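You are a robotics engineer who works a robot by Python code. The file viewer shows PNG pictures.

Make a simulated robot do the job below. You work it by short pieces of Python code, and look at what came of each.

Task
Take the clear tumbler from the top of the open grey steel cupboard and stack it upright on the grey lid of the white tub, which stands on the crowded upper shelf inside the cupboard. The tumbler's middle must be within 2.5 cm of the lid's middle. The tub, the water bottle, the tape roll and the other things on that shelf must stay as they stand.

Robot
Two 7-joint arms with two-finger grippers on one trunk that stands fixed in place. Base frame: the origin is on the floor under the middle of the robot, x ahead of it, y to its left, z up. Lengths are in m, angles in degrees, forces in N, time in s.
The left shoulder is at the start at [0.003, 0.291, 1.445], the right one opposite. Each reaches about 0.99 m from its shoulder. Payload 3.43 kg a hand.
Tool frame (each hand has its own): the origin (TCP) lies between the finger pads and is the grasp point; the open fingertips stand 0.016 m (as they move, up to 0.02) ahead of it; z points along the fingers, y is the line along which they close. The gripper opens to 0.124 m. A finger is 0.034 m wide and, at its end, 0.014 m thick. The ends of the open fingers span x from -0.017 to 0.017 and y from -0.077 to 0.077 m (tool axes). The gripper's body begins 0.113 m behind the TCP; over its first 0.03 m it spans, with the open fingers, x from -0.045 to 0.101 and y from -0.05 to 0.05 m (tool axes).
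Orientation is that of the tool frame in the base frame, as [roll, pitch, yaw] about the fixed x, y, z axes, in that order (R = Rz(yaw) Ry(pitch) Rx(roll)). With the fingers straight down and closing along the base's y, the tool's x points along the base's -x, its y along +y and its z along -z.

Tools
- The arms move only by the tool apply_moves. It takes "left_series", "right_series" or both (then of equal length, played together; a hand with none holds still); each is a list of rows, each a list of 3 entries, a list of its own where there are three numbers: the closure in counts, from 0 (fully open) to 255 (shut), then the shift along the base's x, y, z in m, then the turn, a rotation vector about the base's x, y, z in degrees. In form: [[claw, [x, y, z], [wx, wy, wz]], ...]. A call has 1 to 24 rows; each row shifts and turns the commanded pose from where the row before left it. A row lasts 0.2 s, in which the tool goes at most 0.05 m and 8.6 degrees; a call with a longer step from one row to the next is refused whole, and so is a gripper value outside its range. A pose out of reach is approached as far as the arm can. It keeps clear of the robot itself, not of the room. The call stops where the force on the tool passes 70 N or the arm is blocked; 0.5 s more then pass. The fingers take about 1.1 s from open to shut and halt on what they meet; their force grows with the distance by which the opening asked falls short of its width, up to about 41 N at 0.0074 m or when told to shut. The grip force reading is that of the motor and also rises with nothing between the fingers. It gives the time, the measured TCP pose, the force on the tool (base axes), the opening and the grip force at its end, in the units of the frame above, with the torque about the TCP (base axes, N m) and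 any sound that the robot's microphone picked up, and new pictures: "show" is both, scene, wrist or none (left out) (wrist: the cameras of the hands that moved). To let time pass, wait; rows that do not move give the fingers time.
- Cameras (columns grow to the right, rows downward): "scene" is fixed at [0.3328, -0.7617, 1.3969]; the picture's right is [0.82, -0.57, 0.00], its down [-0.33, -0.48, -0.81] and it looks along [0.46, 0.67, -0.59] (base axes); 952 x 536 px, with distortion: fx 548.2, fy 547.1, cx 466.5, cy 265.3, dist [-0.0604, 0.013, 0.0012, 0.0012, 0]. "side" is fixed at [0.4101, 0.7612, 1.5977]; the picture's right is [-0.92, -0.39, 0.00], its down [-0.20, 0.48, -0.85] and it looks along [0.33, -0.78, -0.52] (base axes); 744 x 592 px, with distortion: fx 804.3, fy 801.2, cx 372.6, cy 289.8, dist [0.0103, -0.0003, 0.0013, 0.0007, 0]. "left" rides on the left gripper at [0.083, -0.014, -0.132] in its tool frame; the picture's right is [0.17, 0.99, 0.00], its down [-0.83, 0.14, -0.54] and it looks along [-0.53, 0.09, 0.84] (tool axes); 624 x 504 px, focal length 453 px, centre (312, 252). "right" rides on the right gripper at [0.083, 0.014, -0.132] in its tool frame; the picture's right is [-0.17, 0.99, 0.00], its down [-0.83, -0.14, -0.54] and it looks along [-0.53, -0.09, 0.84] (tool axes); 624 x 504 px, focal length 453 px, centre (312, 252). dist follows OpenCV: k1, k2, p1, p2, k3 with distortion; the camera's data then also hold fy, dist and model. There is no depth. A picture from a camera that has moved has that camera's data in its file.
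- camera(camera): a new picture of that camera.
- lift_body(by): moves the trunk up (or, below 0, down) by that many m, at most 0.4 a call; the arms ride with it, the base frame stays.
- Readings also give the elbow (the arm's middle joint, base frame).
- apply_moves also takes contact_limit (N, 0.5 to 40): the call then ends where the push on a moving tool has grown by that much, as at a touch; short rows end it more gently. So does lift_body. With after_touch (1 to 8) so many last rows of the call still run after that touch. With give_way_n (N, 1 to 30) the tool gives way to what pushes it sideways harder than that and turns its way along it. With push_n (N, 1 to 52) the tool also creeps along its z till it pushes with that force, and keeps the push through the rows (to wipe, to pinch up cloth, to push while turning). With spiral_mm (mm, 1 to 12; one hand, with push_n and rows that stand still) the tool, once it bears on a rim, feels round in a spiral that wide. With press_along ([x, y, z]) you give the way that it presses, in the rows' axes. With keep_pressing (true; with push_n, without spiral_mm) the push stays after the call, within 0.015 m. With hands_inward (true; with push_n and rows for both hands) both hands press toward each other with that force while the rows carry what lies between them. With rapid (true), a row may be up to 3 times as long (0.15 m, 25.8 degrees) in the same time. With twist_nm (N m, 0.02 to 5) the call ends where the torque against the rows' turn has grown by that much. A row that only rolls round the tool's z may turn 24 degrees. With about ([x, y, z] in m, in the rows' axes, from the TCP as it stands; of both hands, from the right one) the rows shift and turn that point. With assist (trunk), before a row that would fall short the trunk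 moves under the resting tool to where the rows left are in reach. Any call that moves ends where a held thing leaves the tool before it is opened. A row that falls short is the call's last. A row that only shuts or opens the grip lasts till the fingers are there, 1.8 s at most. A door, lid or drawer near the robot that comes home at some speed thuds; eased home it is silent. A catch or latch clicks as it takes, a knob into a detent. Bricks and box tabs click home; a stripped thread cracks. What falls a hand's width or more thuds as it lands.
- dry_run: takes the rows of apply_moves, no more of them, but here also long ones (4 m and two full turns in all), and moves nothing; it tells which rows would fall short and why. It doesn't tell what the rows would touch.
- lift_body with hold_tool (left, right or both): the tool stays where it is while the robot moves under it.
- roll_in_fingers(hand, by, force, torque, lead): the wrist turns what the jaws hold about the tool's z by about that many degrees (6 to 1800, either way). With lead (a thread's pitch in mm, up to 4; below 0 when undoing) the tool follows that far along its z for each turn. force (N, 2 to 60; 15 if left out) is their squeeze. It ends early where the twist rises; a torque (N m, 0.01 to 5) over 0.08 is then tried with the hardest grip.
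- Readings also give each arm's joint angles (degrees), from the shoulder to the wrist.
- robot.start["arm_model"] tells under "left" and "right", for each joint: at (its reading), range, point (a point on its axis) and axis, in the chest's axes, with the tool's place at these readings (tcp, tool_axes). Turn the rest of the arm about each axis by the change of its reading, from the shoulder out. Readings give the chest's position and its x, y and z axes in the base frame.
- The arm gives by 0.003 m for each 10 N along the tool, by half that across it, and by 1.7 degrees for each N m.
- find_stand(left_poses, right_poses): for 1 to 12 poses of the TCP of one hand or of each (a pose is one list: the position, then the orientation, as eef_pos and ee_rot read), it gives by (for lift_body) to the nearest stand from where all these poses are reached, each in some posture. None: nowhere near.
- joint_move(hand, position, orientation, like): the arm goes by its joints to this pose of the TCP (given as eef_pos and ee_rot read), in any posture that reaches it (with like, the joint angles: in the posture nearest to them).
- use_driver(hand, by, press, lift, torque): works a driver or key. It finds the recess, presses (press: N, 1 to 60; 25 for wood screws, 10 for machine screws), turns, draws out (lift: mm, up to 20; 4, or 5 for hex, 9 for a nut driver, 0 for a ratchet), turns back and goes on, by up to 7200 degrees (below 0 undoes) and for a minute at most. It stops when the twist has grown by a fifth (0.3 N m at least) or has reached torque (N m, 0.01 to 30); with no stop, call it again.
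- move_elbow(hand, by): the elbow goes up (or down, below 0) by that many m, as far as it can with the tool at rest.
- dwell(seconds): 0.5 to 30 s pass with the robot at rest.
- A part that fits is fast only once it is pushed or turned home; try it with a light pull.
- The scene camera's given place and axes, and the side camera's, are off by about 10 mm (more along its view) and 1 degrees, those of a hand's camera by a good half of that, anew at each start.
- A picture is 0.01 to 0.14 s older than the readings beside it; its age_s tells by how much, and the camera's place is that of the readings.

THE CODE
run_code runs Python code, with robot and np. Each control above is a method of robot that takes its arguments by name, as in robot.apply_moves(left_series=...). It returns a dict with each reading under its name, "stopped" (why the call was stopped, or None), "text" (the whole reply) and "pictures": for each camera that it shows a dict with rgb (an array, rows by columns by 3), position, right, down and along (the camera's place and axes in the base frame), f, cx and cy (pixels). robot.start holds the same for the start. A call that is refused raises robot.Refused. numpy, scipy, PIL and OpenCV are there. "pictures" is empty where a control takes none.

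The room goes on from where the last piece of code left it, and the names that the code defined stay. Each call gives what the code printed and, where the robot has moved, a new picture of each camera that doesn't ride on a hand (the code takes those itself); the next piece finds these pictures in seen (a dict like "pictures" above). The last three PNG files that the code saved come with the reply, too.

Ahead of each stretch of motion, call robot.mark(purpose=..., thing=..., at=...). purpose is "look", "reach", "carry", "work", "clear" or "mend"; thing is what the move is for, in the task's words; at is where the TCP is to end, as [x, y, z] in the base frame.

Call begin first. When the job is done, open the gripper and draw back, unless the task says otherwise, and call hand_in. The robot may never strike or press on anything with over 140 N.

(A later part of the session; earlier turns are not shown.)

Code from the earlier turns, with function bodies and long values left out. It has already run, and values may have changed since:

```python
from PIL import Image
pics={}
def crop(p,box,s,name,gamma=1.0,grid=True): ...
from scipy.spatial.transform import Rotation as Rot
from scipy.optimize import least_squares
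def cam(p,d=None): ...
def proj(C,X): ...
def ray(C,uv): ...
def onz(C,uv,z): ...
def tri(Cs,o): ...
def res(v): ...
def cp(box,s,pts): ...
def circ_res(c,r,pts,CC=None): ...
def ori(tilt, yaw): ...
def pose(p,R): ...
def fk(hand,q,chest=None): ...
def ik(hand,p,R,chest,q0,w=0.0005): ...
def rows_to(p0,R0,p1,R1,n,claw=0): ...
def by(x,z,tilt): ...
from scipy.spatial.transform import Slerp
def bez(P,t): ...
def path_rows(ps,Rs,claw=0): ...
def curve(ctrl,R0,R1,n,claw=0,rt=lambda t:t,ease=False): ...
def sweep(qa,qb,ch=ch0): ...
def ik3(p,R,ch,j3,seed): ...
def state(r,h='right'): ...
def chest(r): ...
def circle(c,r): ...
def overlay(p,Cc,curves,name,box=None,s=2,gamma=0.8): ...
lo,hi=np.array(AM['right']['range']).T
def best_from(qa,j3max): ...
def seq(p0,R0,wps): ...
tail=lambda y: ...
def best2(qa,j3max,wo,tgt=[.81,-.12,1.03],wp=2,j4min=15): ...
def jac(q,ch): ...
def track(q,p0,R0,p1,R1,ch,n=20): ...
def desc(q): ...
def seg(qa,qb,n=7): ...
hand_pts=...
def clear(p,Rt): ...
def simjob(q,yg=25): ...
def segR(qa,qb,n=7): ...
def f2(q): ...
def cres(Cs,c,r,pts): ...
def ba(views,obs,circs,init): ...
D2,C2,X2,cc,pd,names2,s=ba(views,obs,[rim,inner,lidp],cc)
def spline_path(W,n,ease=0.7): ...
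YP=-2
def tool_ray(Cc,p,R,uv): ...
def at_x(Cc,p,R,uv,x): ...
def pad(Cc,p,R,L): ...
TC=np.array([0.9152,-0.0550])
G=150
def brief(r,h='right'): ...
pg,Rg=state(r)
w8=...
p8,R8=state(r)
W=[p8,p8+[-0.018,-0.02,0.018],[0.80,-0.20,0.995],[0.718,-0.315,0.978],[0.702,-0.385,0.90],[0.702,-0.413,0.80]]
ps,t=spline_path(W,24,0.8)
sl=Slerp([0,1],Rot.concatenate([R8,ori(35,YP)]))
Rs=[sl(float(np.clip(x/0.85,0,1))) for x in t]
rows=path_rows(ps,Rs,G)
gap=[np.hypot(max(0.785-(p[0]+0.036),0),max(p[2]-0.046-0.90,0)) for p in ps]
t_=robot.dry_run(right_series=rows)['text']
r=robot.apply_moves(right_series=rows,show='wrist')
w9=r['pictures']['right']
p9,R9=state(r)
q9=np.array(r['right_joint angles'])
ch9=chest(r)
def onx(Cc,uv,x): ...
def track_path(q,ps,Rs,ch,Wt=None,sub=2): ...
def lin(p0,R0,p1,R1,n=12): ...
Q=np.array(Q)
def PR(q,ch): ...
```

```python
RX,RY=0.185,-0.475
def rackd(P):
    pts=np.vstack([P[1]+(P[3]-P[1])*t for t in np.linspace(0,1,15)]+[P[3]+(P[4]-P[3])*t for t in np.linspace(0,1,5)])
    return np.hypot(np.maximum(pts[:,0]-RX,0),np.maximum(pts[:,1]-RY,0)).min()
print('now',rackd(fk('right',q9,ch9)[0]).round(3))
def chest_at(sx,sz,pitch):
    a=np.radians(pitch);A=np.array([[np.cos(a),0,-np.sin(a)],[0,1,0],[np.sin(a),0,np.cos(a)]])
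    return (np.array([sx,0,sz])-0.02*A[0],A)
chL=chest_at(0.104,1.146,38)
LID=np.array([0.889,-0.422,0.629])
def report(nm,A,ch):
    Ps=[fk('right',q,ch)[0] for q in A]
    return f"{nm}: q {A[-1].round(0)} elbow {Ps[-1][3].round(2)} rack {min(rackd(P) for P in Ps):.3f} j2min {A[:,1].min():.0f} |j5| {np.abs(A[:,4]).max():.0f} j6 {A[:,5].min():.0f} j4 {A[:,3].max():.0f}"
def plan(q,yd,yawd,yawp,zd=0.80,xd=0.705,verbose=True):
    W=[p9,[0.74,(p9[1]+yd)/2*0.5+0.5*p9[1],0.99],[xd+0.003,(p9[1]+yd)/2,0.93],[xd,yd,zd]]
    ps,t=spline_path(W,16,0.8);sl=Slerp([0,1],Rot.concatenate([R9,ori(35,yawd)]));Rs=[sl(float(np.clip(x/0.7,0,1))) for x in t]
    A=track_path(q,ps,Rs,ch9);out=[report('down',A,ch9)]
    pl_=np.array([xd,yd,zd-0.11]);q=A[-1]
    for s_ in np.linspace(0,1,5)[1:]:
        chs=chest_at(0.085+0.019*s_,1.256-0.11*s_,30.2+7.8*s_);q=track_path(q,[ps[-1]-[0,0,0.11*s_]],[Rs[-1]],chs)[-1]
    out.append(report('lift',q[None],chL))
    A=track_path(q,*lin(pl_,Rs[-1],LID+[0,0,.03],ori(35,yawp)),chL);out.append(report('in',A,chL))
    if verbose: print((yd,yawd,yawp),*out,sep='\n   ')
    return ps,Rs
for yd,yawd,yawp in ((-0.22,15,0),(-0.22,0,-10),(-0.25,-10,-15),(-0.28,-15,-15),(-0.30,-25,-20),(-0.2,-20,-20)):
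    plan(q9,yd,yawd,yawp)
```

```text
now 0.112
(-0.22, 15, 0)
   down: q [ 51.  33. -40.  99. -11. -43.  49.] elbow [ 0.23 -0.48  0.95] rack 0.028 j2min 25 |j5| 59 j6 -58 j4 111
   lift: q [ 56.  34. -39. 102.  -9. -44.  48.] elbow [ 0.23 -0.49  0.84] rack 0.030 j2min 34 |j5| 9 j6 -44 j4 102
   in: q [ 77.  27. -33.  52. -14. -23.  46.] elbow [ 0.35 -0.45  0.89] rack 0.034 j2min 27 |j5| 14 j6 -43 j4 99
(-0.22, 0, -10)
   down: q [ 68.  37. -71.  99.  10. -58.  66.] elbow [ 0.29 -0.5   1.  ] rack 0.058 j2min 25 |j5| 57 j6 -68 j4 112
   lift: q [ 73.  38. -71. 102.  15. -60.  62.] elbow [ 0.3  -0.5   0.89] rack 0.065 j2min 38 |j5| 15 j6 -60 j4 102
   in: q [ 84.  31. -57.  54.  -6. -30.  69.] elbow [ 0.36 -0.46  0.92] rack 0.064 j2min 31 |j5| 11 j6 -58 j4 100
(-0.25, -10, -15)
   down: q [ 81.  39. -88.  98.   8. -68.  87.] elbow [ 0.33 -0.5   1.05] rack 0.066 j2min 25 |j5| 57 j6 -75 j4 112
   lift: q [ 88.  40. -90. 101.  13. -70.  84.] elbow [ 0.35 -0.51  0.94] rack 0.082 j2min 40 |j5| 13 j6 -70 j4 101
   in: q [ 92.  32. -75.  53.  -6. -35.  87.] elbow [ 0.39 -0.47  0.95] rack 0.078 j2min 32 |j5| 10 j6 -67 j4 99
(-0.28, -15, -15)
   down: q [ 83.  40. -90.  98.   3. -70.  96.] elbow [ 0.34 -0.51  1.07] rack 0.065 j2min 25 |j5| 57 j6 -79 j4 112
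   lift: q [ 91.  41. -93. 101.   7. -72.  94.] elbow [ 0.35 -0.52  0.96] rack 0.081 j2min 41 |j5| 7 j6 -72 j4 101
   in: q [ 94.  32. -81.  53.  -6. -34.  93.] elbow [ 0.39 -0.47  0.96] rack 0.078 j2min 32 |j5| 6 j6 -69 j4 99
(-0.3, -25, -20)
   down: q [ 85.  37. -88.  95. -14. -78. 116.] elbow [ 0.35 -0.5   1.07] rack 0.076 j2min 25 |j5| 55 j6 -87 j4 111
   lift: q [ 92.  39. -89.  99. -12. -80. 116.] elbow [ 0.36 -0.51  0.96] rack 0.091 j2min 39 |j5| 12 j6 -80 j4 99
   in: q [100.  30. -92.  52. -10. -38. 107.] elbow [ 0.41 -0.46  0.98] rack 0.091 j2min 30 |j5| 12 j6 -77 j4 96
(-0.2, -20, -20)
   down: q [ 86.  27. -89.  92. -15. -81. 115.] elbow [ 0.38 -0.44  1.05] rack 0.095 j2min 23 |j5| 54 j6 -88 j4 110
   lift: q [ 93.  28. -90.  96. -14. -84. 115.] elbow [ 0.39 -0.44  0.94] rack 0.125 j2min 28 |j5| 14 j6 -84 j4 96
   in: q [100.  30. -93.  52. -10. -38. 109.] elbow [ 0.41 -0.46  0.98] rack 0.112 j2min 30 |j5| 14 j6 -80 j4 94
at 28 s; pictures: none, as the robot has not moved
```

```python
NS={};q=q9.copy();pq,Rq=PR(q9,ch9)
for j3 in range(-28,40,6):
    q,e=ik3(pq,Rq,ch9,j3,q);NS[j3]=q.copy();P=fk('right',q,ch9)[0];print(j3,q.round(0),round(e,2),P[3].round(3),rackd(P).round(3))
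for j3 in (-10,2,14):
    print('=== start j3',j3)
    for yd,yawd,yawp in ((-0.30,15,5),(-0.38,10,5),(-0.28,5,0),(-0.3,-5,-5)):
        plan(NS[j3],yd,yawd,yawp)
```

```text
-28 [ 74.  25. -28.  95. -51. -55.  73.] 0.0 [ 0.352 -0.44   1.021] 0.112
-22 [ 72.  21. -22.  95. -52. -57.  67.] 0.0 [ 0.347 -0.42   1.004] 0.122
-16 [ 69.  17. -16.  95. -52. -60.  61.] 0.0 [ 0.342 -0.395  0.987] 0.133
-10 [ 67.  12. -10.  95. -51. -63.  53.] 0.0 [ 0.336 -0.368  0.973] 0.147
-4 [ 65.   7.  -4.  95. -49. -66.  44.] 0.0 [ 0.329 -0.335  0.96 ] 0.164
2 [ 63.   1.   2.  96. -43. -70.  31.] 0.0 [ 0.321 -0.296  0.951] 0.182
8 [ 62.  -8.   8.  97. -30. -74.   9.] 0.0 [ 0.31  -0.243  0.946] 0.185
14 [ 63. -23.  14.  98.  15. -75. -44.] 0.0 [ 0.305 -0.149  0.972] 0.185
20 [ 63. -23.  15.  98.  13. -75. -44.] 0.54 [ 0.306 -0.147  0.973] 0.185
26 [ 63. -23.  16.  98.  10. -75. -42.] 1.09 [ 0.305 -0.148  0.973] 0.185
32 [ 63. -23.  17.  98.   7. -75. -40.] 1.64 [ 0.306 -0.148  0.972] 0.185
38 [ 63. -23.  18.  98.   4. -75. -38.] 2.18 [ 0.306 -0.149  0.972] 0.185
=== start j3 -10
(-0.3, 15, 5)
   down: q [ 39.  20.  -5.  97. -30. -41.  31.] elbow [ 0.17 -0.42  0.9 ] rack 0.056 j2min 11 |j5| 68 j6 -66 j4 110
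   lift: q [ 44.  20.  -4. 100. -30. -42.  31.] elbow [ 0.17 -0.42  0.79] rack 0.054 j2min 20 |j5| 30 j6 -42 j4 100
   in: q [ 74.  19.  -7.  49. -21. -25.  19.] elbow [ 0.34 -0.41  0.87] rack 0.054 j2min 19 |j5| 30 j6 -41 j4 97
(-0.38, 10, 5)
   down: q [ 38.  23.   2.  95. -33. -39.  33.] elbow [ 0.16 -0.44  0.91] rack 0.034 j2min 12 |j5| 69 j6 -66 j4 110
   lift: q [ 43.  23.   3.  98. -33. -39.  33.] elbow [ 0.16 -0.44  0.8 ] rack 0.031 j2min 23 |j5| 33 j6 -39 j4 98
   in: q [ 74.  18.  -6.  49. -21. -25.  19.] elbow [ 0.34 -0.41  0.87] rack 0.033 j2min 18 |j5| 32 j6 -39 j4 95
(-0.28, 5, 0)
   down: q [ 44.  29. -29. 100.  -5. -48.  41.] elbow [ 0.19 -0.47  0.93] rack 0.011 j2min 11 |j5| 61 j6 -69 j4 112
   lift: q [ 48.  30. -28. 103.  -3. -49.  39.] elbow [ 0.19 -0.47  0.81] rack 0.010 j2min 30 |j5| 3 j6 -49 j4 103
   in: q [ 75.  24. -24.  52. -15. -24.  37.] elbow [ 0.34 -0.44  0.88] rack 0.019 j2min 24 |j5| 15 j6 -47 j4 100
(-0.3, -5, -5)
   down: q [ 55.  39. -51. 100.  10. -56.  56.] elbow [ 0.23 -0.51  0.98] rack 0.021 j2min 12 |j5| 56 j6 -72 j4 113
   lift: q [ 60.  39. -51. 103.  13. -57.  53.] elbow [ 0.24 -0.52  0.86] rack 0.026 j2min 39 |j5| 13 j6 -57 j4 103
   in: q [ 79.  29. -42.  53.  -9. -26.  55.] elbow [ 0.35 -0.46  0.9 ] rack 0.030 j2min 29 |j5| 9 j6 -55 j4 100
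=== start j3 2
(-0.3, 15, 5)
   down: q [ 39.   3.  14.  96. -37. -48.  13.] elbow [ 0.17 -0.32  0.88] rack 0.150 j2min -9 |j5| 65 j6 -76 j4 110
   lift: q [ 44.   3.  14. 100. -38. -48.  14.] elbow [ 0.18 -0.32  0.77] rack 0.150 j2min 3 |j5| 38 j6 -48 j4 100
   in: q [ 73.  11.  11.  49. -21. -30.   1.] elbow [ 0.35 -0.37  0.86] rack 0.144 j2min 4 |j5| 37 j6 -47 j4 97
(-0.38, 10, 5)
   down: q [ 40.   6.  22.  94. -41. -46.  14.] elbow [ 0.18 -0.34  0.88] rack 0.124 j2min -9 |j5| 67 j6 -77 j4 110
   lift: q [ 45.   6.  22.  97. -42. -46.  16.] elbow [ 0.18 -0.34  0.77] rack 0.123 j2min 6 |j5| 42 j6 -46 j4 97
   in: q [ 74.  11.  12.  49. -21. -31.  -0.] elbow [ 0.35 -0.37  0.86] rack 0.129 j2min 6 |j5| 40 j6 -46 j4 94
(-0.28, 5, 0)
   down: q [ 39.  20. -17. 100.  -7. -49.  28.] elbow [ 0.17 -0.41  0.9 ] rack 0.063 j2min -3 |j5| 50 j6 -76 j4 112
   lift: q [ 44.  20. -16. 103.  -6. -49.  27.] elbow [ 0.17 -0.41  0.79] rack 0.061 j2min 20 |j5| 6 j6 -49 j4 103
   in: q [ 73.  19. -12.  52. -15. -27.  25.] elbow [ 0.34 -0.41  0.86] rack 0.061 j2min 19 |j5| 15 j6 -48 j4 100
(-0.3, -5, -5)
   down: q [ 48.  33. -40. 100.  11. -55.  44.] elbow [ 0.21 -0.48  0.94] rack 0.018 j2min 0 |j5| 44 j6 -76 j4 113
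   lift: q [ 53.  33. -40. 103.  14. -55.  42.] elbow [ 0.21 -0.48  0.83] rack 0.021 j2min 33 |j5| 14 j6 -55 j4 103
   in: q [ 76.  25. -31.  53.  -9. -28.  44.] elbow [ 0.34 -0.44  0.88] rack 0.027 j2min 25 |j5| 10 j6 -54 j4 100
=== start j3 14
(-0.3, 15, 5)
   down: q [ 68. -37.  73.  97. -23. -68. -65.] elbow [ 0.29 -0.08  1.  ] rack 0.185 j2min -40 |j5| 23 j6 -81 j4 113
   lift: q [ 76. -38.  76. 100. -29. -70. -62.] elbow [ 0.31 -0.08  0.9 ] rack 0.184 j2min -38 |j5| 29 j6 -70 j4 100
   in: q [ 86.  -9.  64.  51.  -5. -43. -64.] elbow [ 0.4  -0.26  0.9 ] rack 0.184 j2min -36 |j5| 25 j6 -68 j4 98
(-0.38, 10, 5)
   down: q [ 73. -31.  81.  96. -23. -70. -67.] elbow [ 0.33 -0.12  1.01] rack 0.185 j2min -37 |j5| 23 j6 -81 j4 113
   lift: q [ 82. -32.  85.  99. -29. -72. -65.] elbow [ 0.34 -0.11  0.9 ] rack 0.184 j2min -32 |j5| 29 j6 -72 j4 99
   in: q [ 87. -10.  66.  51.  -4. -43. -67.] elbow [ 0.4  -0.25  0.9 ] rack 0.184 j2min -31 |j5| 25 j6 -70 j4 96
(-0.28, 5, 0)
   down: q [ 46. -30.  36. 100. -11. -54. -39.] elbow [ 0.2  -0.11  0.93] rack 0.185 j2min -31 |j5| 20 j6 -79 j4 113
   lift: q [ 50. -31.  35. 103. -13. -55. -37.] elbow [ 0.2  -0.11  0.82] rack 0.184 j2min -31 |j5| 13 j6 -55 j4 103
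   in: q [ 78.  -5.  41.  52.  -8. -37. -36.] elbow [ 0.37 -0.28  0.87] rack 0.184 j2min -29 |j5| 13 j6 -54 j4 100
(-0.3, -5, -5)
   down: q [ 38. -16.  13. 100.   8. -49. -24.] elbow [ 0.17 -0.19  0.89] rack 0.185 j2min -23 |j5| 29 j6 -77 j4 113
   lift: q [ 43. -16.  12. 103.   7. -49. -23.] elbow [ 0.17 -0.19  0.78] rack 0.184 j2min -16 |j5| 7 j6 -49 j4 103
   in: q [ 73.  -0.  24.  54.  -5. -34. -17.] elbow [ 0.35 -0.3   0.85] rack 0.180 j2min -15 |j5| 6 j6 -49 j4 100
at 28 s; pictures: none, as the robot has not moved
```

```python
robot.mark(purpose='mend',thing='clear tumbler',at=p9.tolist())
r=robot.move_elbow(hand='right',by=-0.070);print(r['text'])
p10,R10=state(r);q10=np.array(r['right_joint angles']);ch10=chest(r)
print(fk('right',q10,ch10)[0].round(3),rackd(fk('right',q10,ch10)[0]))
```

```text
time_s: 29.3
left_eef_pos: [0.5468, 0.0971, 1.1274]
left_ee_rot: [-180.0, 0.0, -179.9]
left_contact_force: [-0.4, 0.5, 0.4]
left_torque: [-0.02, -0.03, 0.0]
left_grip_width: 0.124
left_finger_force: 0.1
left_joint angles: [152.1, 13.3, -102.0, 93.8, -83.9, 30.7, 168.8]
left_elbow: [0.412, 0.3498, 1.451]
right_eef_pos: [0.7971, -0.2027, 0.9963]
right_ee_rot: [-179.8, 55.3, -164.9]
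right_contact_force: [-0.6, -0.3, -2.5]
right_torque: [-0.03, 0.0, -0.02]
right_grip_width: 0.0768
right_finger_force: 40.9
right_joint angles: [64.5, 5.0, -2.0, 95.4, -47.2, -67.6, 39.9]
right_elbow: [0.3278, -0.3231, 0.9554]
the right upper arm leant on something, up to 7 N
trunk travel left (down, up): [-0.411, 0.18]
chest position: [0.067, 0.0001, 1.2662]
chest axes: [[0.8642, -0.0001, -0.5031], [0.0, 1.0, -0.0001], [0.5031, 0.0001, 0.8642]]
stops so far: 1
[[ 0.084 -0.216  1.256]
 [ 0.084 -0.291  1.256]
 [ 0.149 -0.301  1.161]
 [ 0.327 -0.323  0.957]
 [ 0.559 -0.314  1.108]
 [ 0.602 -0.253  1.137]
 [ 0.646 -0.242  1.105]
 [ 0.797 -0.201  0.997]] 0.16913175032728356
at 29 s; pictures: scene, side
```

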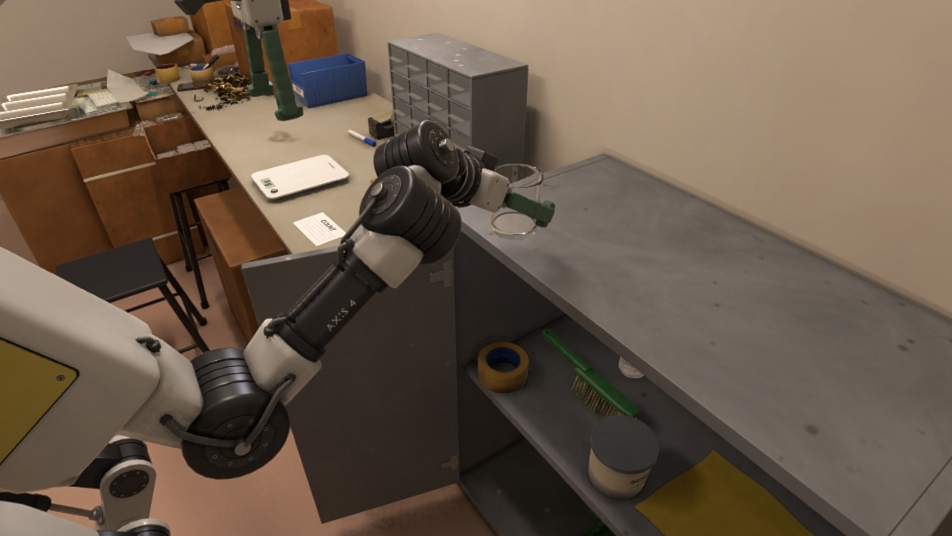

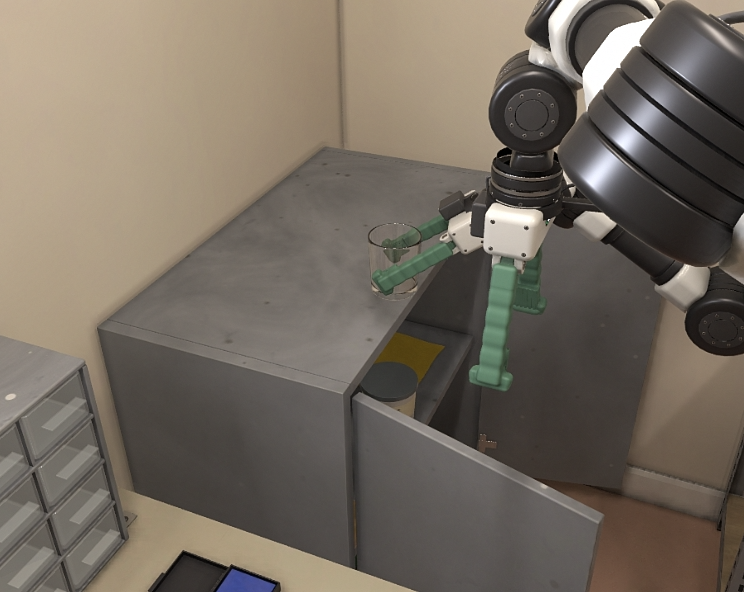

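```python
from scipy.interpolate import PchipInterpolator
def make(v,n=16):
    y1,y2,y3,a1,a2,a3,a4=v
    W=[p10,[0.735,y1,0.988],[0.708,y2,0.925],[0.706,y3,0.80]]
    ps,t=spline_path(W,n,0.8)
    yaw=PchipInterpolator([0,0.3,0.6,1],[15.1,a1,a2,a3])(t)
    return ps,[ori(34.8,a) for a in yaw]
def run(v,q,n=10):
    ps,Rs=make(v,n);A=track_path(q,ps,Rs,ch10,sub=1);q=A[-1];Ps=[fk('right',a,ch10)[0] for a in A];QQ=list(A)
    for s_ in (0.5,1):
        chs=chest_at(0.085+0.019*s_,1.256-0.11*s_,30.2+7.8*s_);q=track_path(q,[ps[-1]-[0,0,0.11*s_]],[Rs[-1]],chs)[-1];QQ.append(q);Ps.append(fk('right',q,chs)[0])
    A=track_path(q,*lin(ps[-1]-[0,0,.11],Rs[-1],LID+[0,0,.025],ori(34.8,v[6]),6),chL,sub=1);QQ+=list(A);Ps+=[fk('right',a,chL)[0] for a in A]
    return np.array(QQ),np.array([rackd(P) for P in Ps]),np.array([P[3] for P in Ps])
def f(v):
    QQ,d,E=run(v,q10)
    return np.r_[np.maximum(0.172-d,0)*300,np.maximum(-4-QQ[:,1],0)*1.0,np.diff([15,*v[3:]])*0.08,np.diff([p10[1],*v[:3],-0.422])*12]
sol=least_squares(f,[-0.23,-0.27,-0.32,17,17,15,5],x_scale=[.01]*3+[2]*4,diff_step=1e-3,max_nfev=25);v=sol.x;print(v.round(3))
QQ,d,E=run(v,q10,16);print(np.c_[QQ.round(0),d.round(3),E.round(2)])
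for dj in (-2,2):
    qp,_=ik3(*PR(q10,ch10),ch10,q10[2]+dj,q10);QQ,d,E=run(v,qp,16);print(dj,d.min().round(3),QQ[:,1].min().round(0))
print(robot.dry_run(right_series=path_rows(*make(v),G))['text'])
```

```text
[-0.269 -0.316 -0.358 20.987 17.914  5.207 -6.454]
[[ 64.      5.     -2.     95.    -48.    -67.     40.      0.169   0.33   -0.32    0.96 ]
 [ 64.      4.      1.     96.    -51.    -68.     40.      0.171   0.32   -0.32    0.96 ]
 [ 64.      3.      6.     97.    -58.    -68.     42.      0.174   0.32   -0.31    0.95 ]
 [ 63.      1.     11.     98.    -67.    -68.     44.      0.177   0.32   -0.31    0.95 ]
 [ 64.      0.     16.    100.    -77.    -68.     48.      0.179   0.32   -0.3     0.95 ]
 [ 64.      1.     20.    101.    -85.    -66.     52.      0.176   0.32   -0.31    0.95 ]
 [ 63.      2.     22.    102.    -89.    -64.     55.      0.171   0.32   -0.32    0.95 ]
 [ 60.      3.     24.    103.    -88.    -63.     52.      0.167   0.3    -0.32    0.94 ]
 [ 56.      2.     26.    104.    -83.    -62.     45.      0.167   0.28   -0.32    0.92 ]
 [ 53.      1.     28.    103.    -76.    -61.     37.      0.169   0.26   -0.31    0.91 ]
 [ 50.      1.     28.    103.    -68.    -59.     29.      0.17    0.24   -0.31    0.9  ]
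 [ 47.      0.     27.    102.    -59.    -58.     22.      0.166   0.22   -0.31    0.9  ]
 [ 44.     -0.     26.    101.    -50.    -56.     16.      0.163   0.2    -0.3     0.89 ]
 [ 42.     -1.     24.    100.    -42.    -54.     12.      0.162   0.19   -0.3     0.89 ]
 [ 40.     -1.     22.     99.    -35.    -52.      8.      0.162   0.18   -0.3     0.88 ]
 [ 39.     -1.     20.     98.    -31.    -51.      6.      0.164   0.17   -0.3     0.88 ]
 [ 39.     -1.     20.     97.    -28.    -50.      4.      0.165   0.17   -0.29    0.88 ]
 [ 41.     -1.     20.     99.    -29.    -50.      5.      0.165   0.17   -0.29    0.82 ]
 [ 44.     -1.     20.    100.    -30.    -50.      6.      0.165   0.17   -0.29    0.77 ]
 [ 48.     -0.     19.     95.    -24.    -49.      3.      0.171   0.2    -0.3     0.77 ]
 [ 51.      1.     17.     88.    -19.    -47.      1.      0.172   0.22   -0.31    0.78 ]
 [ 56.      2.     16.     81.    -14.    -44.     -1.      0.17    0.25   -0.31    0.79 ]
 [ 60.      3.     14.     73.    -11.    -41.     -2.      0.17    0.28   -0.32    0.8  ]
 [ 66.      4.     13.     64.     -7.    -37.     -3.      0.169   0.31   -0.32    0.82 ]
 [ 72.      5.     12.     53.     -4.    -32.     -4.      0.169   0.34   -0.33    0.85 ]]
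-2 0.14 3.0
2 0.175 -6.0
every row is in reach
at 29 s; pictures: scene, side
```

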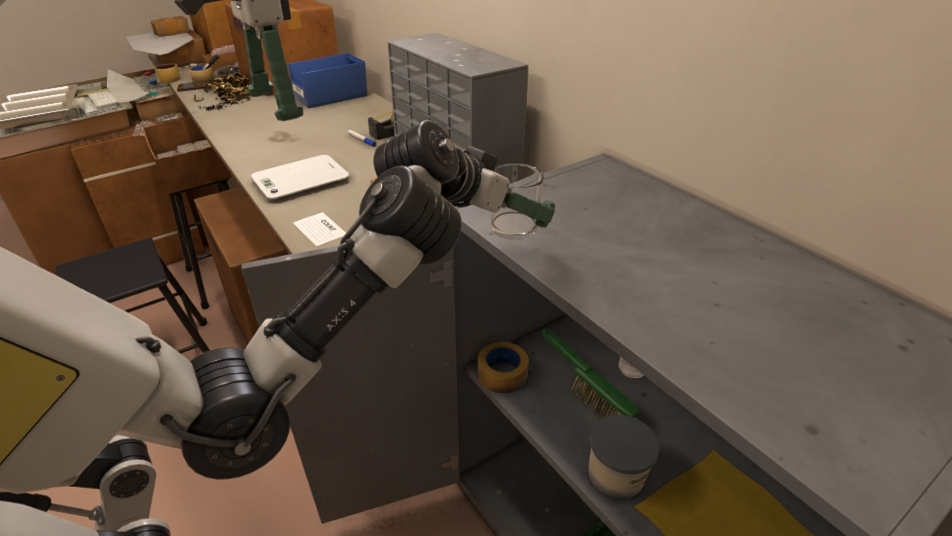

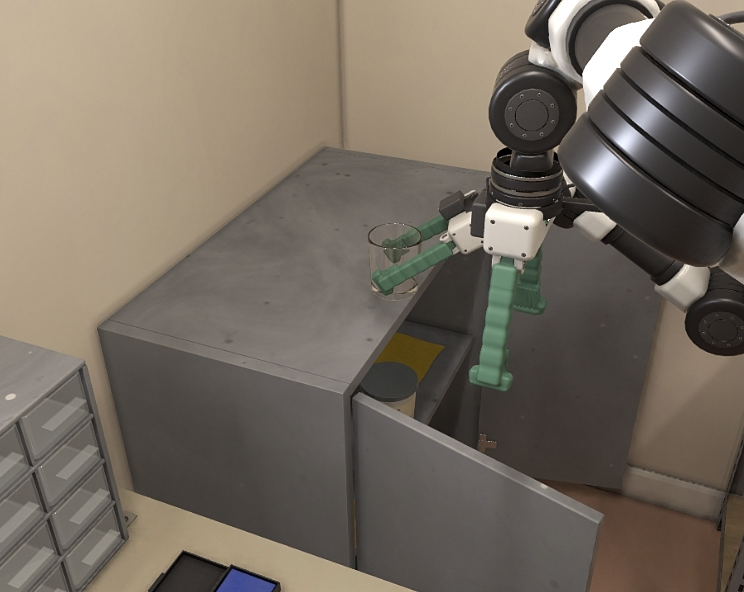

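```python
def f(v):
    QQ,d,E=run(v,q10)
    return np.r_[np.maximum(0.172-d,0)*300,np.maximum(-5-QQ[:,1],0)*1.0,np.maximum(np.abs(QQ[:,4])-70,0)*0.6,np.diff([15,*v[3:]])*0.06,np.diff([p10[1],*v[:3],-0.422])*10]
for v0 in ([-0.22,-0.24,-0.30,17,17,15,5],[-0.19,-0.2,-0.25,15,15,15,0]):
    sol=least_squares(f,v0,x_scale=[.01]*3+[2]*4,diff_step=1e-3,max_nfev=30);v=sol.x;print(v.round(3),sol.cost)
QQ,d,E=run(v,q10,16);print(np.c_[QQ.round(0),d.round(3),E.round(2)])
for dj in (-2,2):
    qp,_=ik3(*PR(q10,ch10),ch10,q10[2]+dj,q10);QQ,d,E=run(v,qp,16);print(dj,d.min().round(3),QQ[:,1].min().round(0))
print(robot.dry_run(right_series=path_rows(*make(v),G))['text'])
```

```text
[ -0.208  -0.208  -0.257  18.435  28.423   7.616 -14.544] 3.8250486704440583
[ -0.166  -0.268  -0.299  13.425  20.107   2.434 -13.781] 2.9355229893393235
[[ 64.      5.     -2.     95.    -48.    -67.     40.      0.169   0.33   -0.32    0.96 ]
 [ 64.      5.     -2.     97.    -47.    -69.     40.      0.17    0.32   -0.32    0.95 ]
 [ 62.      4.     -4.    100.    -46.    -70.     41.      0.172   0.31   -0.32    0.95 ]
 [ 60.      4.     -5.    103.    -45.    -72.     42.      0.173   0.3    -0.31    0.94 ]
 [ 58.      4.     -7.    106.    -44.    -74.     43.      0.173   0.29   -0.31    0.93 ]
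 [ 56.      4.     -7.    108.    -44.    -74.     43.      0.172   0.28   -0.31    0.93 ]
 [ 54.      3.     -3.    110.    -47.    -73.     43.      0.172   0.27   -0.31    0.92 ]
 [ 53.      0.      7.    110.    -58.    -71.     42.      0.181   0.26   -0.3     0.91 ]
 [ 53.     -1.     16.    108.    -70.    -66.     42.      0.181   0.26   -0.3     0.91 ]
 [ 51.      2.     19.    106.    -71.    -61.     40.      0.17    0.25   -0.31    0.91 ]
 [ 49.      2.     19.    105.    -66.    -59.     35.      0.166   0.24   -0.32    0.9  ]
 [ 46.      2.     18.    104.    -56.    -58.     27.      0.165   0.22   -0.31    0.89 ]
 [ 42.      2.     15.    104.    -45.    -57.     20.      0.165   0.2    -0.31    0.89 ]
 [ 39.      1.     12.    103.    -32.    -55.     14.      0.164   0.18   -0.31    0.88 ]
 [ 37.      2.      8.    102.    -21.    -53.      9.      0.167   0.16   -0.31    0.88 ]
 [ 36.      2.      5.    100.    -13.    -51.      6.      0.17    0.16   -0.3     0.88 ]
 [ 36.      1.      3.    100.     -8.    -50.      4.      0.173   0.15   -0.3     0.88 ]
 [ 38.      1.      3.    101.     -8.    -50.      4.      0.173   0.16   -0.3     0.82 ]
 [ 41.      1.      3.    103.     -8.    -51.      4.      0.173   0.16   -0.3     0.76 ]
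 [ 45.      2.      3.     97.     -5.    -49.      4.      0.169   0.18   -0.31    0.77 ]
 [ 50.      3.      3.     90.     -3.    -47.      3.      0.166   0.21   -0.31    0.78 ]
 [ 54.      3.      4.     83.     -0.    -44.      3.      0.167   0.24   -0.32    0.79 ]
 [ 59.      4.      4.     74.      2.    -41.      3.      0.168   0.27   -0.32    0.8  ]
 [ 65.      5.      4.     65.      4.    -37.      3.      0.169   0.31   -0.32    0.82 ]
 [ 72.      5.      4.     53.      6.    -32.      3.      0.17    0.34   -0.33    0.85 ]]
-2 0.138 3.0
2 0.174 -5.0
every row is in reach
at 29 s; pictures: scene, side
```

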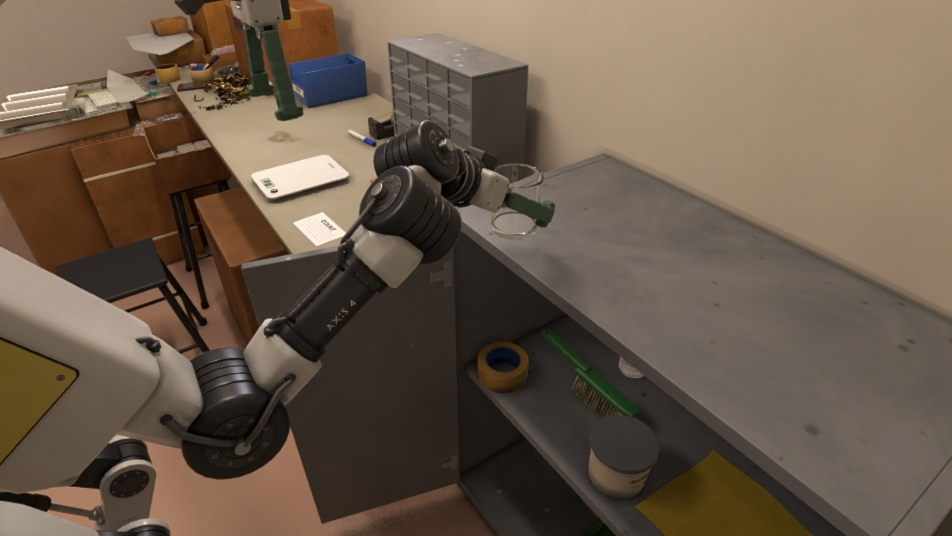

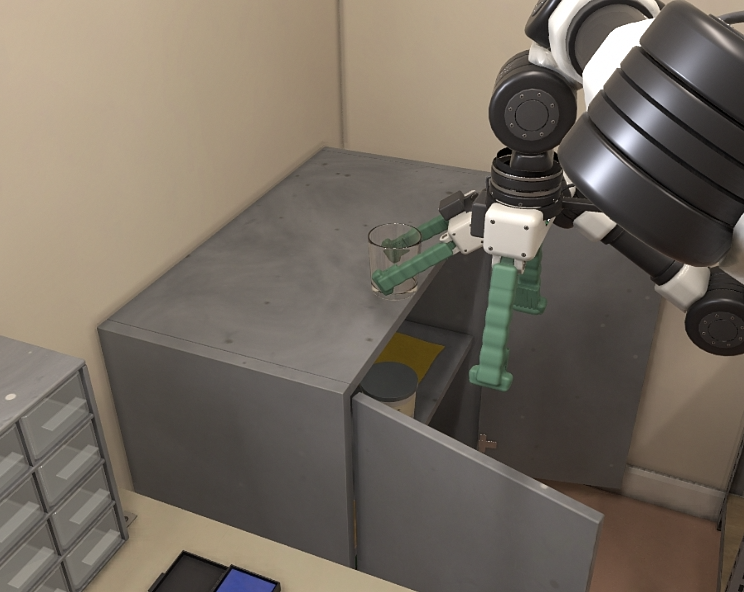

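```python
for v in ([-.21,-.22,-.24,15,15,15,-5],[-.215,-.23,-.26,17,19,19,-5],[-.21,-.22,-.24,18,20,20,-5],[-.205,-.21,-.22,17,19,19,-10],[-.22,-.25,-.29,16,17,17,-5],[-.22,-.25,-.29,18,20,20,-10],[-.21,-.23,-.27,16,19,20,-15],[-.21,-.23,-.27,17,21,23,-15]):
    QQ,d,E=run(np.array(v),q10,16)
    print(v,'rack down',d[:17].min().round(3),'in',d[17:].min().round(3),'j2',QQ[:,1].min().round(0),QQ[:,1].max().round(0),'|j5|',np.abs(QQ[:,4]).max().round(0),QQ[16].round(0),QQ[-1].round(0))
```

```text
[-0.21, -0.22, -0.24, 15, 15, 15, -5] rack down 0.101 in 0.099 j2 -1.0 14.0 |j5| 62.0 [ 39.  13.  -8.  98. -22. -46.  23.] [ 72.  14.  -5.  52.  -8. -30.  17.]
[-0.215, -0.23, -0.26, 17, 19, 19, -5] rack down 0.135 in 0.132 j2 -2.0 10.0 |j5| 70.0 [ 39.   7.   5.  96. -36. -45.  17.] [ 71.  10.   3.  52.  -7. -31.   7.]
[-0.21, -0.22, -0.24, 18, 20, 20, -5] rack down 0.141 in 0.138 j2 -2.0 10.0 |j5| 71.0 [ 39.   6.   3.  96. -34. -46.  16.] [ 71.  10.   3.  52.  -7. -31.   7.]
[-0.205, -0.21, -0.22, 17, 19, 19, -10] rack down 0.13 in 0.127 j2 -2.0 10.0 |j5| 66.0 [ 39.   8.  -4.  97. -27. -46.  18.] [ 71.  10.  -2.  53.  -0. -32.  12.]
[-0.22, -0.25, -0.29, 16, 17, 17, -5] rack down 0.128 in 0.127 j2 -2.0 9.0 |j5| 69.0 [ 39.   8.   8.  96. -37. -45.  18.] [ 71.   9.   4.  52.  -7. -31.   6.]
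[-0.22, -0.25, -0.29, 18, 20, 20, -10] rack down 0.144 in 0.144 j2 -2.0 6.0 |j5| 75.0 [ 41.   5.  14.  94. -44. -45.  14.] [ 72.   6.   6.  53.   1. -32.   1.]
[-0.21, -0.23, -0.27, 16, 19, 20, -15] rack down 0.122 in 0.121 j2 -1.0 9.0 |j5| 65.0 [ 40.   9.   6.  95. -39. -44.  19.] [ 72.   7.  -1.  52.   7. -32.   8.]
[-0.21, -0.23, -0.27, 17, 21, 23, -15] rack down 0.131 in 0.13 j2 -2.0 7.0 |j5| 68.0 [ 41.   7.  10.  93. -45. -44.  18.] [ 72.   5.   2.  52.   8. -32.   5.]
at 29 s; pictures: none, as the robot has not moved
```

```python
PB=np.array([0.712,-0.235,0.975]);RB=ori(35,15)
n=7;ts=np.linspace(0,1,n+1);ts=0.4*ts+0.6*(3*ts**2-2*ts**3)
sl=Slerp([0,1],Rot.concatenate([R10,RB]));ps=[bez([p10,[0.725,-0.228,0.997],PB],t) for t in ts];Rs=[sl(t) for t in ts]
A=track_path(q10,ps,Rs,ch10);print(report('back',A,ch10))
gap=[np.hypot(max(0.785-(p[0]+0.036),0),max(p[2]-0.046-0.90,0)) for p in ps];print(np.round(gap,3))
chL=chest_at(0.102,1.156,37);A2=track_path(A[-1],[PB-[0,0,.1]],[RB],chL,sub=5);print(report('lift',A2,chL))
rows=path_rows(ps,Rs,G);t_=robot.dry_run(right_series=rows)['text'];print(t_)
# the left hand's ride, as its chest sees it
pl1,Rl1=state(r,'left');S0=np.array([0.084,0.291,1.256]);S1=np.array([0.102,0.291,1.156]);Rp=Rot.from_euler('y',-7,degrees=True)
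tl=robot.dry_run(left_series=rows_to(pl1,Rl1,S0+Rp.apply(pl1-[0,0,.1]-S1),Rp*Rl1,6))['text'];print('left',tl)
assert t_.startswith('every') and min(gap)>0.035 and min(rackd(fk('right',q,ch10)[0]) for q in A)>0.15
robot.mark(purpose='carry',thing='clear tumbler',at=[0.889,-0.422,0.629])
r=robot.apply_moves(right_series=rows);print(r['text'])
q=np.array(r['right_joint angles']);print('rack',rackd(fk('right',q,chest(r))[0]))
if r['stopped'] is None and tl.startswith('every') and rackd(fk('right',q,chest(r))[0])>0.15 and 'leant' not in r['text']:
    r=robot.lift_body(by=-0.10);print(r['text'])
    q=np.array(r['right_joint angles']);print('rack',rackd(fk('right',q,chest(r))[0]))
```

```text
back: q [ 56.  -3.  16. 110. -74. -73.  48.] elbow [ 0.28 -0.28  0.92] rack 0.169 j2min -3 |j5| 74 j6 -74 j4 110
[0.05  0.05  0.049 0.047 0.046 0.047 0.047 0.047]
lift: q [ 63.  -6.  20. 113. -84. -74.  54.] elbow [ 0.29 -0.26  0.82] rack 0.184 j2min -6 |j5| 84 j6 -74 j4 113
every row is in reach
left every row is in reach
time_s: 31.0
left_eef_pos: [0.5468, 0.0969, 1.1275]
left_ee_rot: [-180.0, 0.0, -179.9]
left_contact_force: [0.0, 0.0, 0.2]
left_torque: [-0.03, 0.01, 0.01]
left_grip_width: 0.124
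left_finger_force: 0.0
left_joint angles: [152.2, 13.3, -102.0, 93.8, -83.9, 30.7, 168.8]
left_elbow: [0.412, 0.3498, 1.451]
right_eef_pos: [0.7119, -0.235, 0.9744]
right_ee_rot: [-179.8, 55.3, -164.9]
right_contact_force: [0.0, 0.6, -2.8]
right_torque: [0.04, -0.02, 0.01]
right_grip_width: 0.0768
right_finger_force: 41.1
right_joint angles: [55.5, -3.9, 16.2, 110.3, -72.9, -72.9, 46.7]
right_elbow: [0.2726, -0.2747, 0.9182]
right joints allow a turn about the tool's z of: [10.0, -270.0]
trunk travel left (down, up): [-0.411, 0.18]
chest position: [0.067, -0.0001, 1.2659]
chest axes: [[0.8641, 0.0001, -0.5033], [0.0, 1.0, 0.0001], [0.5033, -0.0001, 0.8641]]
stops so far: 1
rack 0.183902
time_s: 32.8
left_eef_pos: [0.5462, 0.0972, 1.0287]
left_ee_rot: [-180.0, -0.1, -179.9]
left_contact_force: [-0.9, -0.4, -0.4]
left_torque: [-0.02, -0.01, -0.02]
left_grip_width: 0.124
left_finger_force: 0.0
left_joint angles: [156.4, 14.5, -100.3, 97.8, -83.8, 29.8, 172.2]
left_elbow: [0.4258, 0.3589, 1.3543]
right_eef_pos: [0.711, -0.2346, 0.8757]
right_ee_rot: [179.6, 55.0, -165.2]
right_contact_force: [0.1, -0.4, -3.1]
right_torque: [-0.02, -0.03, -0.01]
right_grip_width: 0.0768
right_finger_force: 40.7
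right_joint angles: [58.9, 2.6, 10.8, 112.8, -76.8, -69.6, 58.9]
right_elbow: [0.2865, -0.3146, 0.8229]
trunk travel left (down, up): [-0.311, 0.28]
chest position: [0.0831, 0.0009, 1.1725]
chest axes: [[0.8182, 0.0, -0.5749], [0.0, 1.0, -0.0001], [0.5749, 0.0001, 0.8182]]
stops so far: 1
rack 0.17261456644201878
at 33 s; pictures: scene, side
```

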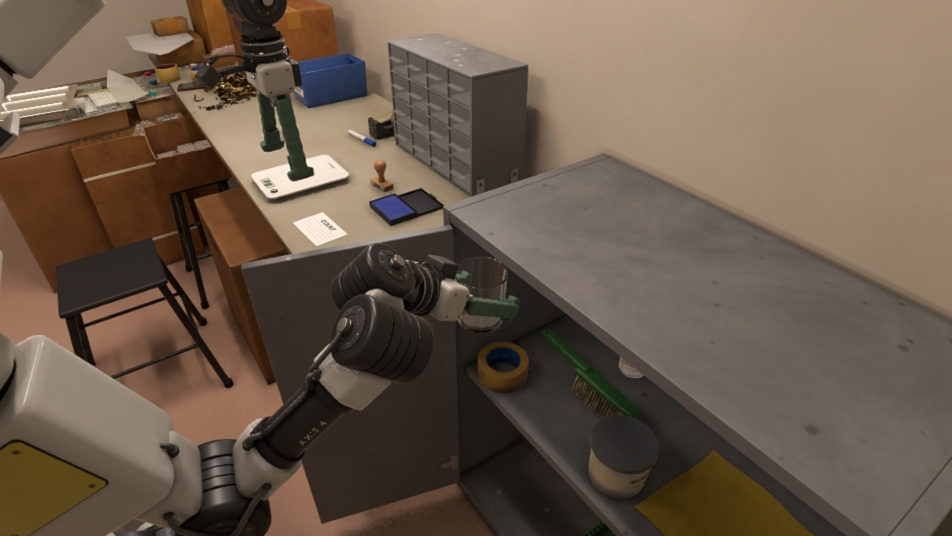

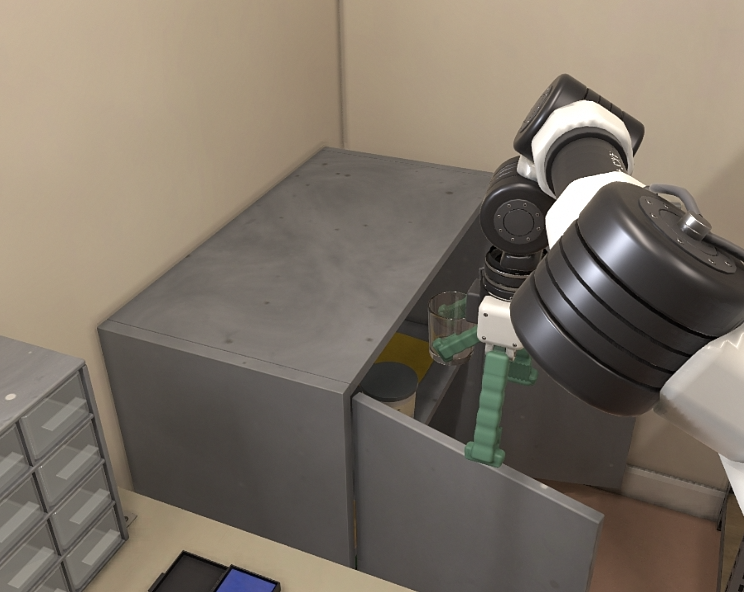

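```python
p11,R11=state(r);q11=np.array(r['right_joint angles']);ch11=chest(r)
w11=robot.camera(camera='right')['pictures']['right'];Image.fromarray(np.hstack([w8['rgb'],w11['rgb']])).save('a.png')
# tumbler points in the tool frame
tc_tool=Rg.inv().apply(np.r_[TC,pg[2]]-pg);up_tool=Rg.inv().apply([0,0,1.])
print('centre in tool',tc_tool.round(4),'base below tcp',pg[2]-0.898)
a_=np.linspace(0,2*np.pi,16,endpoint=False)
glass=np.vstack([Rg.inv().apply(np.c_[TC[0]+rr*np.cos(a_),TC[1]+rr*np.sin(a_),np.full(16,z)]-pg) for z,rr in ((0.898,.035),(0.945,.038),(0.99,.04))])
body=np.array([[x,y,z] for x in (-.07,.101) for y in (-.05,.05) for z in (-.113,-.143)]+[[-.06,y,z] for y in (-.05,.05) for z in (-.19,-.245,-.3)])
def room(p,Rt):
    W=np.vstack([glass,hand_pts,body])@Rt.T+p
    top=np.hypot(np.maximum(0.786-W[:,0],0),np.maximum(np.maximum(0.875-W[:,2],W[:,2]-0.90),0)).min()
    tub=np.hypot(np.maximum(np.hypot(W[:,0]-.889,W[:,1]+.422)-.06,0),np.maximum(W[:,2]-.585,0)).min()
    return top,tub
def ik2(p,R,ch,j2,seed):
    def f(q):
        P,Rt=fk('right',q,ch)
        return np.r_[(P[-1]-p)*100,Rot.from_matrix(Rt@R.as_matrix().T).as_rotvec()*30,0.1*(q[1]-j2)]
    s=least_squares(f,np.clip(seed,lo+1,hi-1),bounds=(lo,hi));return s.x,np.linalg.norm(s.fun)
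for pe,yw in (([0.76,-0.385,0.69],-5),([0.79,-0.40,0.685],-6),([0.74,-0.36,0.69],-3)):
    pe=np.array(pe);Re=ori(35,yw);qe,e=ik2(pe,Re,ch11,-1,np.array([50,0,15,90,-20,-45,0.]))
    L=[]
    for t in np.linspace(0,1,11):
        P,Rt=fk('right',q11+(qe-q11)*t,ch11);L.append(np.r_[P[-1],room(P[-1],Rt),rackd(P),np.degrees(np.arccos((Rt@up_tool)[2]))])
    print(pe,qe.round(0),round(e,3));print(np.round(L,3))
    A=track_path(qe,*lin(pe,Re,LID+[0,0,.025],ori(35,-8)),ch11);print(report('in',A,ch11))
```

```text
centre in tool [ 0.0029  0.0019 -0.0042] base below tcp 0.045399999999999996
[ 0.76  -0.385  0.69 ] [ 48.  -1.  14.  89.  -7. -47.  -3.] 0.0
[[ 0.711 -0.234  0.876  0.03   0.295  0.173  0.511]
 [ 0.721 -0.233  0.866  0.022  0.281  0.173  2.439]
 [ 0.732 -0.237  0.855  0.02   0.265  0.174  4.351]
 [ 0.743 -0.244  0.843  0.009  0.247  0.175  5.868]
 [ 0.753 -0.255  0.828  0.     0.228  0.176  6.918]
 [ 0.761 -0.269  0.812  0.014  0.206  0.177  7.433]
 [ 0.768 -0.287  0.793  0.032  0.184  0.179  7.348]
 [ 0.772 -0.308  0.771  0.054  0.158  0.18   6.601]
 [ 0.773 -0.332  0.746  0.07   0.129  0.181  5.143]
 [ 0.769 -0.358  0.719  0.078  0.1    0.183  2.942]
 [ 0.76  -0.385  0.69   0.097  0.075  0.184  0.515]]
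in: q [ 71.   4.  13.  48.  -2. -29.  -5.] elbow [ 0.35 -0.32  0.87] rack 0.171 j2min -1 |j5| 6 j6 -46 j4 87
[ 0.79  -0.4    0.685] [ 53.  -1.  16.  82.  -6. -44.  -6.] 0.0
[[ 0.711 -0.234  0.876  0.03   0.295  0.173  0.511]
 [ 0.725 -0.234  0.867  0.018  0.28   0.174  2.663]
 [ 0.739 -0.239  0.857  0.013  0.263  0.175  4.782]
 [ 0.754 -0.247  0.845  0.     0.245  0.176  6.473]
 [ 0.768 -0.259  0.831  0.     0.224  0.177  7.654]
 [ 0.78  -0.276  0.814  0.009  0.202  0.178  8.246]
 [ 0.79  -0.296  0.795  0.029  0.177  0.179  8.17 ]
 [ 0.797 -0.318  0.771  0.043  0.148  0.18   7.354]
 [ 0.8   -0.344  0.745  0.045  0.118  0.181  5.738]
 [ 0.798 -0.371  0.716  0.055  0.087  0.182  3.284]
 [ 0.79  -0.4    0.685  0.08   0.056  0.184  0.515]]
in: q [ 71.   3.  15.  48.  -2. -29.  -7.] elbow [ 0.35 -0.32  0.87] rack 0.173 j2min -1 |j5| 5 j6 -43 j4 80
[ 0.74 -0.36  0.69] [ 44.  -1.  11.  94.  -7. -48.  -1.] 0.0
[[ 0.711 -0.234  0.876  0.03   0.295  0.173  0.511]
 [ 0.719 -0.232  0.865  0.025  0.281  0.173  2.308]
 [ 0.727 -0.233  0.853  0.025  0.266  0.174  4.1  ]
 [ 0.735 -0.237  0.84   0.017  0.249  0.175  5.519]
 [ 0.742 -0.246  0.825  0.011  0.231  0.176  6.496]
 [ 0.748 -0.258  0.808  0.02   0.21   0.177  6.971]
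 [ 0.753 -0.273  0.789  0.037  0.188  0.178  6.883]
 [ 0.755 -0.291  0.767  0.058  0.166  0.18   6.179]
 [ 0.754 -0.312  0.744  0.083  0.141  0.181  4.811]
 [ 0.749 -0.335  0.718  0.098  0.115  0.183  2.752]
 [ 0.74  -0.36   0.69   0.115  0.094  0.185  0.515]]
in: q [ 71.   5.  11.  48.  -2. -28.  -3.] elbow [ 0.35 -0.33  0.87] rack 0.170 j2min -1 |j5| 7 j6 -47 j4 91
at 33 s; pictures: a.png
```

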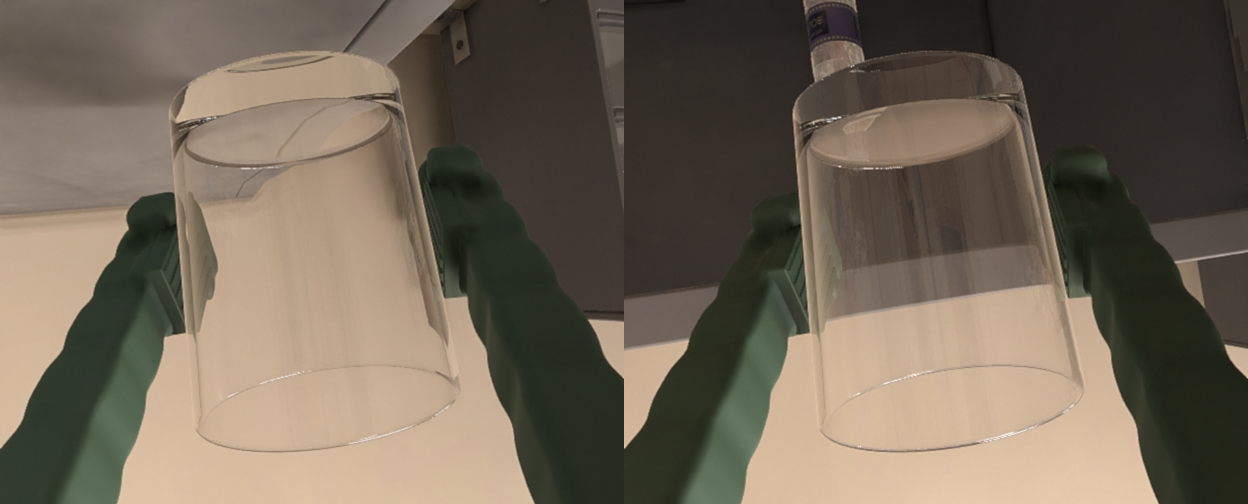

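```python
cands=[]
for x in (0.70,0.72,0.74):
  for y in (-0.33,-0.38):
    for yw in (5,12):
        pe=np.array([x,y,0.675]);Re=ori(35,yw);qe,e=ik2(pe,Re,ch11,-3,np.array([50,0,15,90,-20,-45,0.]))
        L=[]
        for t in np.linspace(0,1,21):
            P,Rt=fk('right',q11+(qe-q11)*t,ch11);L.append(np.r_[room(P[-1],Rt),rackd(P),-np.degrees(np.arccos((Rt@up_tool)[2]))])
        A=track_path(qe,*lin(pe,Re,LID+[0,0,.025],ori(35,-5),8),ch11)
        cands.append((pe,Re,qe));print(len(cands)-1,pe,yw,qe.round(0),np.min(L,0).round(3),report('in',A,ch11)[:95])
```

```text
0 [ 0.7   -0.33   0.675] 5 [ 39.  -3.  16.  98. -21. -47.   0.] [ 0.029  0.129  0.173 -5.631] in: q [ 71.   5.  14.  47.  -6. -29.  -6.] elbow [ 0.35 -0.33  0.87] rack 0.168 j2min -2 |j5| 1
1 [ 0.7   -0.33   0.675] 12 [ 42.  -3.  23.  95. -37. -46.   2.] [ 0.029  0.125  0.173 -4.016] in: q [ 71.   4.  16.  47.  -6. -29.  -9.] elbow [ 0.35 -0.33  0.87] rack 0.171 j2min -2 |j5| 3
2 [ 0.7   -0.38   0.675] 5 [ 42.  -3.  26.  95. -32. -47.   1.] [ 0.028  0.114  0.169 -4.866] in: q [ 71.   4.  17.  47.  -6. -29. -10.] elbow [ 0.35 -0.32  0.87] rack 0.172 j2min -2 |j5| 2
3 [ 0.7   -0.38   0.675] 12 [ 46.  -3.  34.  92. -46. -47.   1.] [ 0.028  0.113  0.164 -3.153] in: q [ 72.   2.  21.  47.  -5. -29. -14.] elbow [ 0.35 -0.32  0.87] rack 0.173 j2min -3 |j5| 4
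4 [ 0.72  -0.33   0.675] 5 [ 42.  -3.  16.  95. -20. -46.  -1.] [ 0.025  0.112  0.173 -5.797] in: q [ 71.   5.  14.  47.  -6. -29.  -6.] elbow [ 0.35 -0.33  0.87] rack 0.169 j2min -2 |j5| 1
5 [ 0.72  -0.33   0.675] 12 [ 44.  -3.  23.  92. -35. -46.   0.] [ 0.028  0.109  0.173 -4.085] in: q [ 71.   4.  17.  47.  -6. -29.  -9.] elbow [ 0.35 -0.33  0.87] rack 0.171 j2min -2 |j5| 3
6 [ 0.72  -0.38   0.675] 5 [ 45.  -3.  26.  92. -30. -47.  -2.] [ 0.023  0.096  0.173 -4.949] in: q [ 71.   3.  18.  47.  -6. -29. -10.] elbow [ 0.35 -0.32  0.87] rack 0.172 j2min -2 |j5| 2
7 [ 0.72  -0.38   0.675] 12 [ 48.  -3.  33.  89. -44. -47.  -2.] [ 0.025  0.096  0.173 -3.124] in: q [ 72.   2.  22.  47.  -5. -29. -14.] elbow [ 0.35 -0.31  0.87] rack 0.176 j2min -3 |j5| 3
8 [ 0.74  -0.33   0.675] 5 [ 45.  -3.  16.  91. -19. -46.  -3.] [ 0.018  0.097  0.173 -6.015] in: q [ 71.   5.  15.  47.  -6. -29.  -7.] elbow [ 0.35 -0.33  0.87] rack 0.169 j2min -2 |j5| 1
9 [ 0.74  -0.33   0.675] 12 [ 47.  -3.  23.  88. -33. -46.  -2.] [ 0.021  0.094  0.173 -4.204] in: q [ 71.   4.  17.  47.  -6. -29. -10.] elbow [ 0.35 -0.32  0.87] rack 0.172 j2min -2 |j5| 2
10 [ 0.74  -0.38   0.675] 5 [ 48.  -3.  26.  89. -28. -46.  -4.] [ 0.015  0.079  0.173 -5.088] in: q [ 71.   3.  19.  47.  -5. -29. -11.] elbow [ 0.35 -0.32  0.87] rack 0.173 j2min -2 |j5| 2
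11 [ 0.74  -0.38   0.675] 12 [ 51.  -3.  33.  85. -41. -47.  -5.] [ 0.017  0.079  0.173 -3.141] in: q [ 72.   2.  22.  47.  -5. -29. -15.] elbow [ 0.35 -0.31  0.87] rack 0.177 j2min -3 |j5| 3
at 33 s; pictures: none, as the robot has not moved
```

```python
pe=np.array([0.715,-0.355,0.675]);Re=ori(35,10);qe,e=ik2(pe,Re,ch11,-1.5,np.array([50,0,15,90,-20,-45,0.]))
L=[]
for t in np.linspace(0,1,21):
    P,Rt=fk('right',q11+(qe-q11)*t,ch11);L.append(np.r_[room(P[-1],Rt),rackd(P)])
print(qe.round(1),np.min(L,0).round(3));assert np.min(L,0)[0]>0.025 and np.min(L,0)[2]>0.155
robot.mark(purpose='carry',thing='clear tumbler',at=[0.889,-0.422,0.629])
r=robot.joint_move(hand='right',position=pe.tolist(),orientation=Re.as_euler('xyz',degrees=True).tolist(),like=qe.tolist());print(r['text'])
p12,R12=state(r);q12=np.array(r['right_joint angles']);ch12=chest(r);print('rack',rackd(fk('right',q12,ch12)[0]))
w12=robot.camera(camera='right')['pictures']['right'];C2['w12']=cam(w12,D2['right'])
overlay(w12,C2['w12'],[circle(cc[2,:3],cc[2,3])[::3]],'a.png',gamma=0.7)
```

```text
[ 43.9  -1.5  24.1  92.4 -35.4 -45.9   2. ] [0.028 0.107 0.167]
time_s: 35.0
left_eef_pos: [0.5473, 0.098, 1.0283]
left_ee_rot: [-180.0, -0.1, -179.9]
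left_contact_force: [1.0, 0.8, -0.3]
left_torque: [-0.01, 0.0, -0.02]
left_grip_width: 0.124
left_finger_force: 0.1
left_joint angles: [156.4, 14.4, -100.4, 97.7, -83.8, 29.8, 172.1]
left_elbow: [0.4304, 0.3587, 1.352]
right_eef_pos: [0.7145, -0.3564, 0.6745]
right_ee_rot: [-179.8, 54.8, -169.8]
right_contact_force: [0.1, 0.7, -2.6]
right_torque: [0.01, 0.03, -0.03]
right_grip_width: 0.0768
right_finger_force: 40.7
right_joint angles: [43.4, 0.4, 22.0, 92.5, -35.1, -45.3, 4.5]
right_elbow: [0.1834, -0.3087, 0.784]
trunk travel left (down, up): [-0.311, 0.28]
chest position: [0.0835, 0.0008, 1.1721]
chest axes: [[0.8178, 0.0, -0.5755], [0.0001, 1.0, 0.0], [0.5755, -0.0001, 0.8178]]
stops so far: 1
rack 0.15766113418820923
at 35 s; pictures: scene, side, a.png
```

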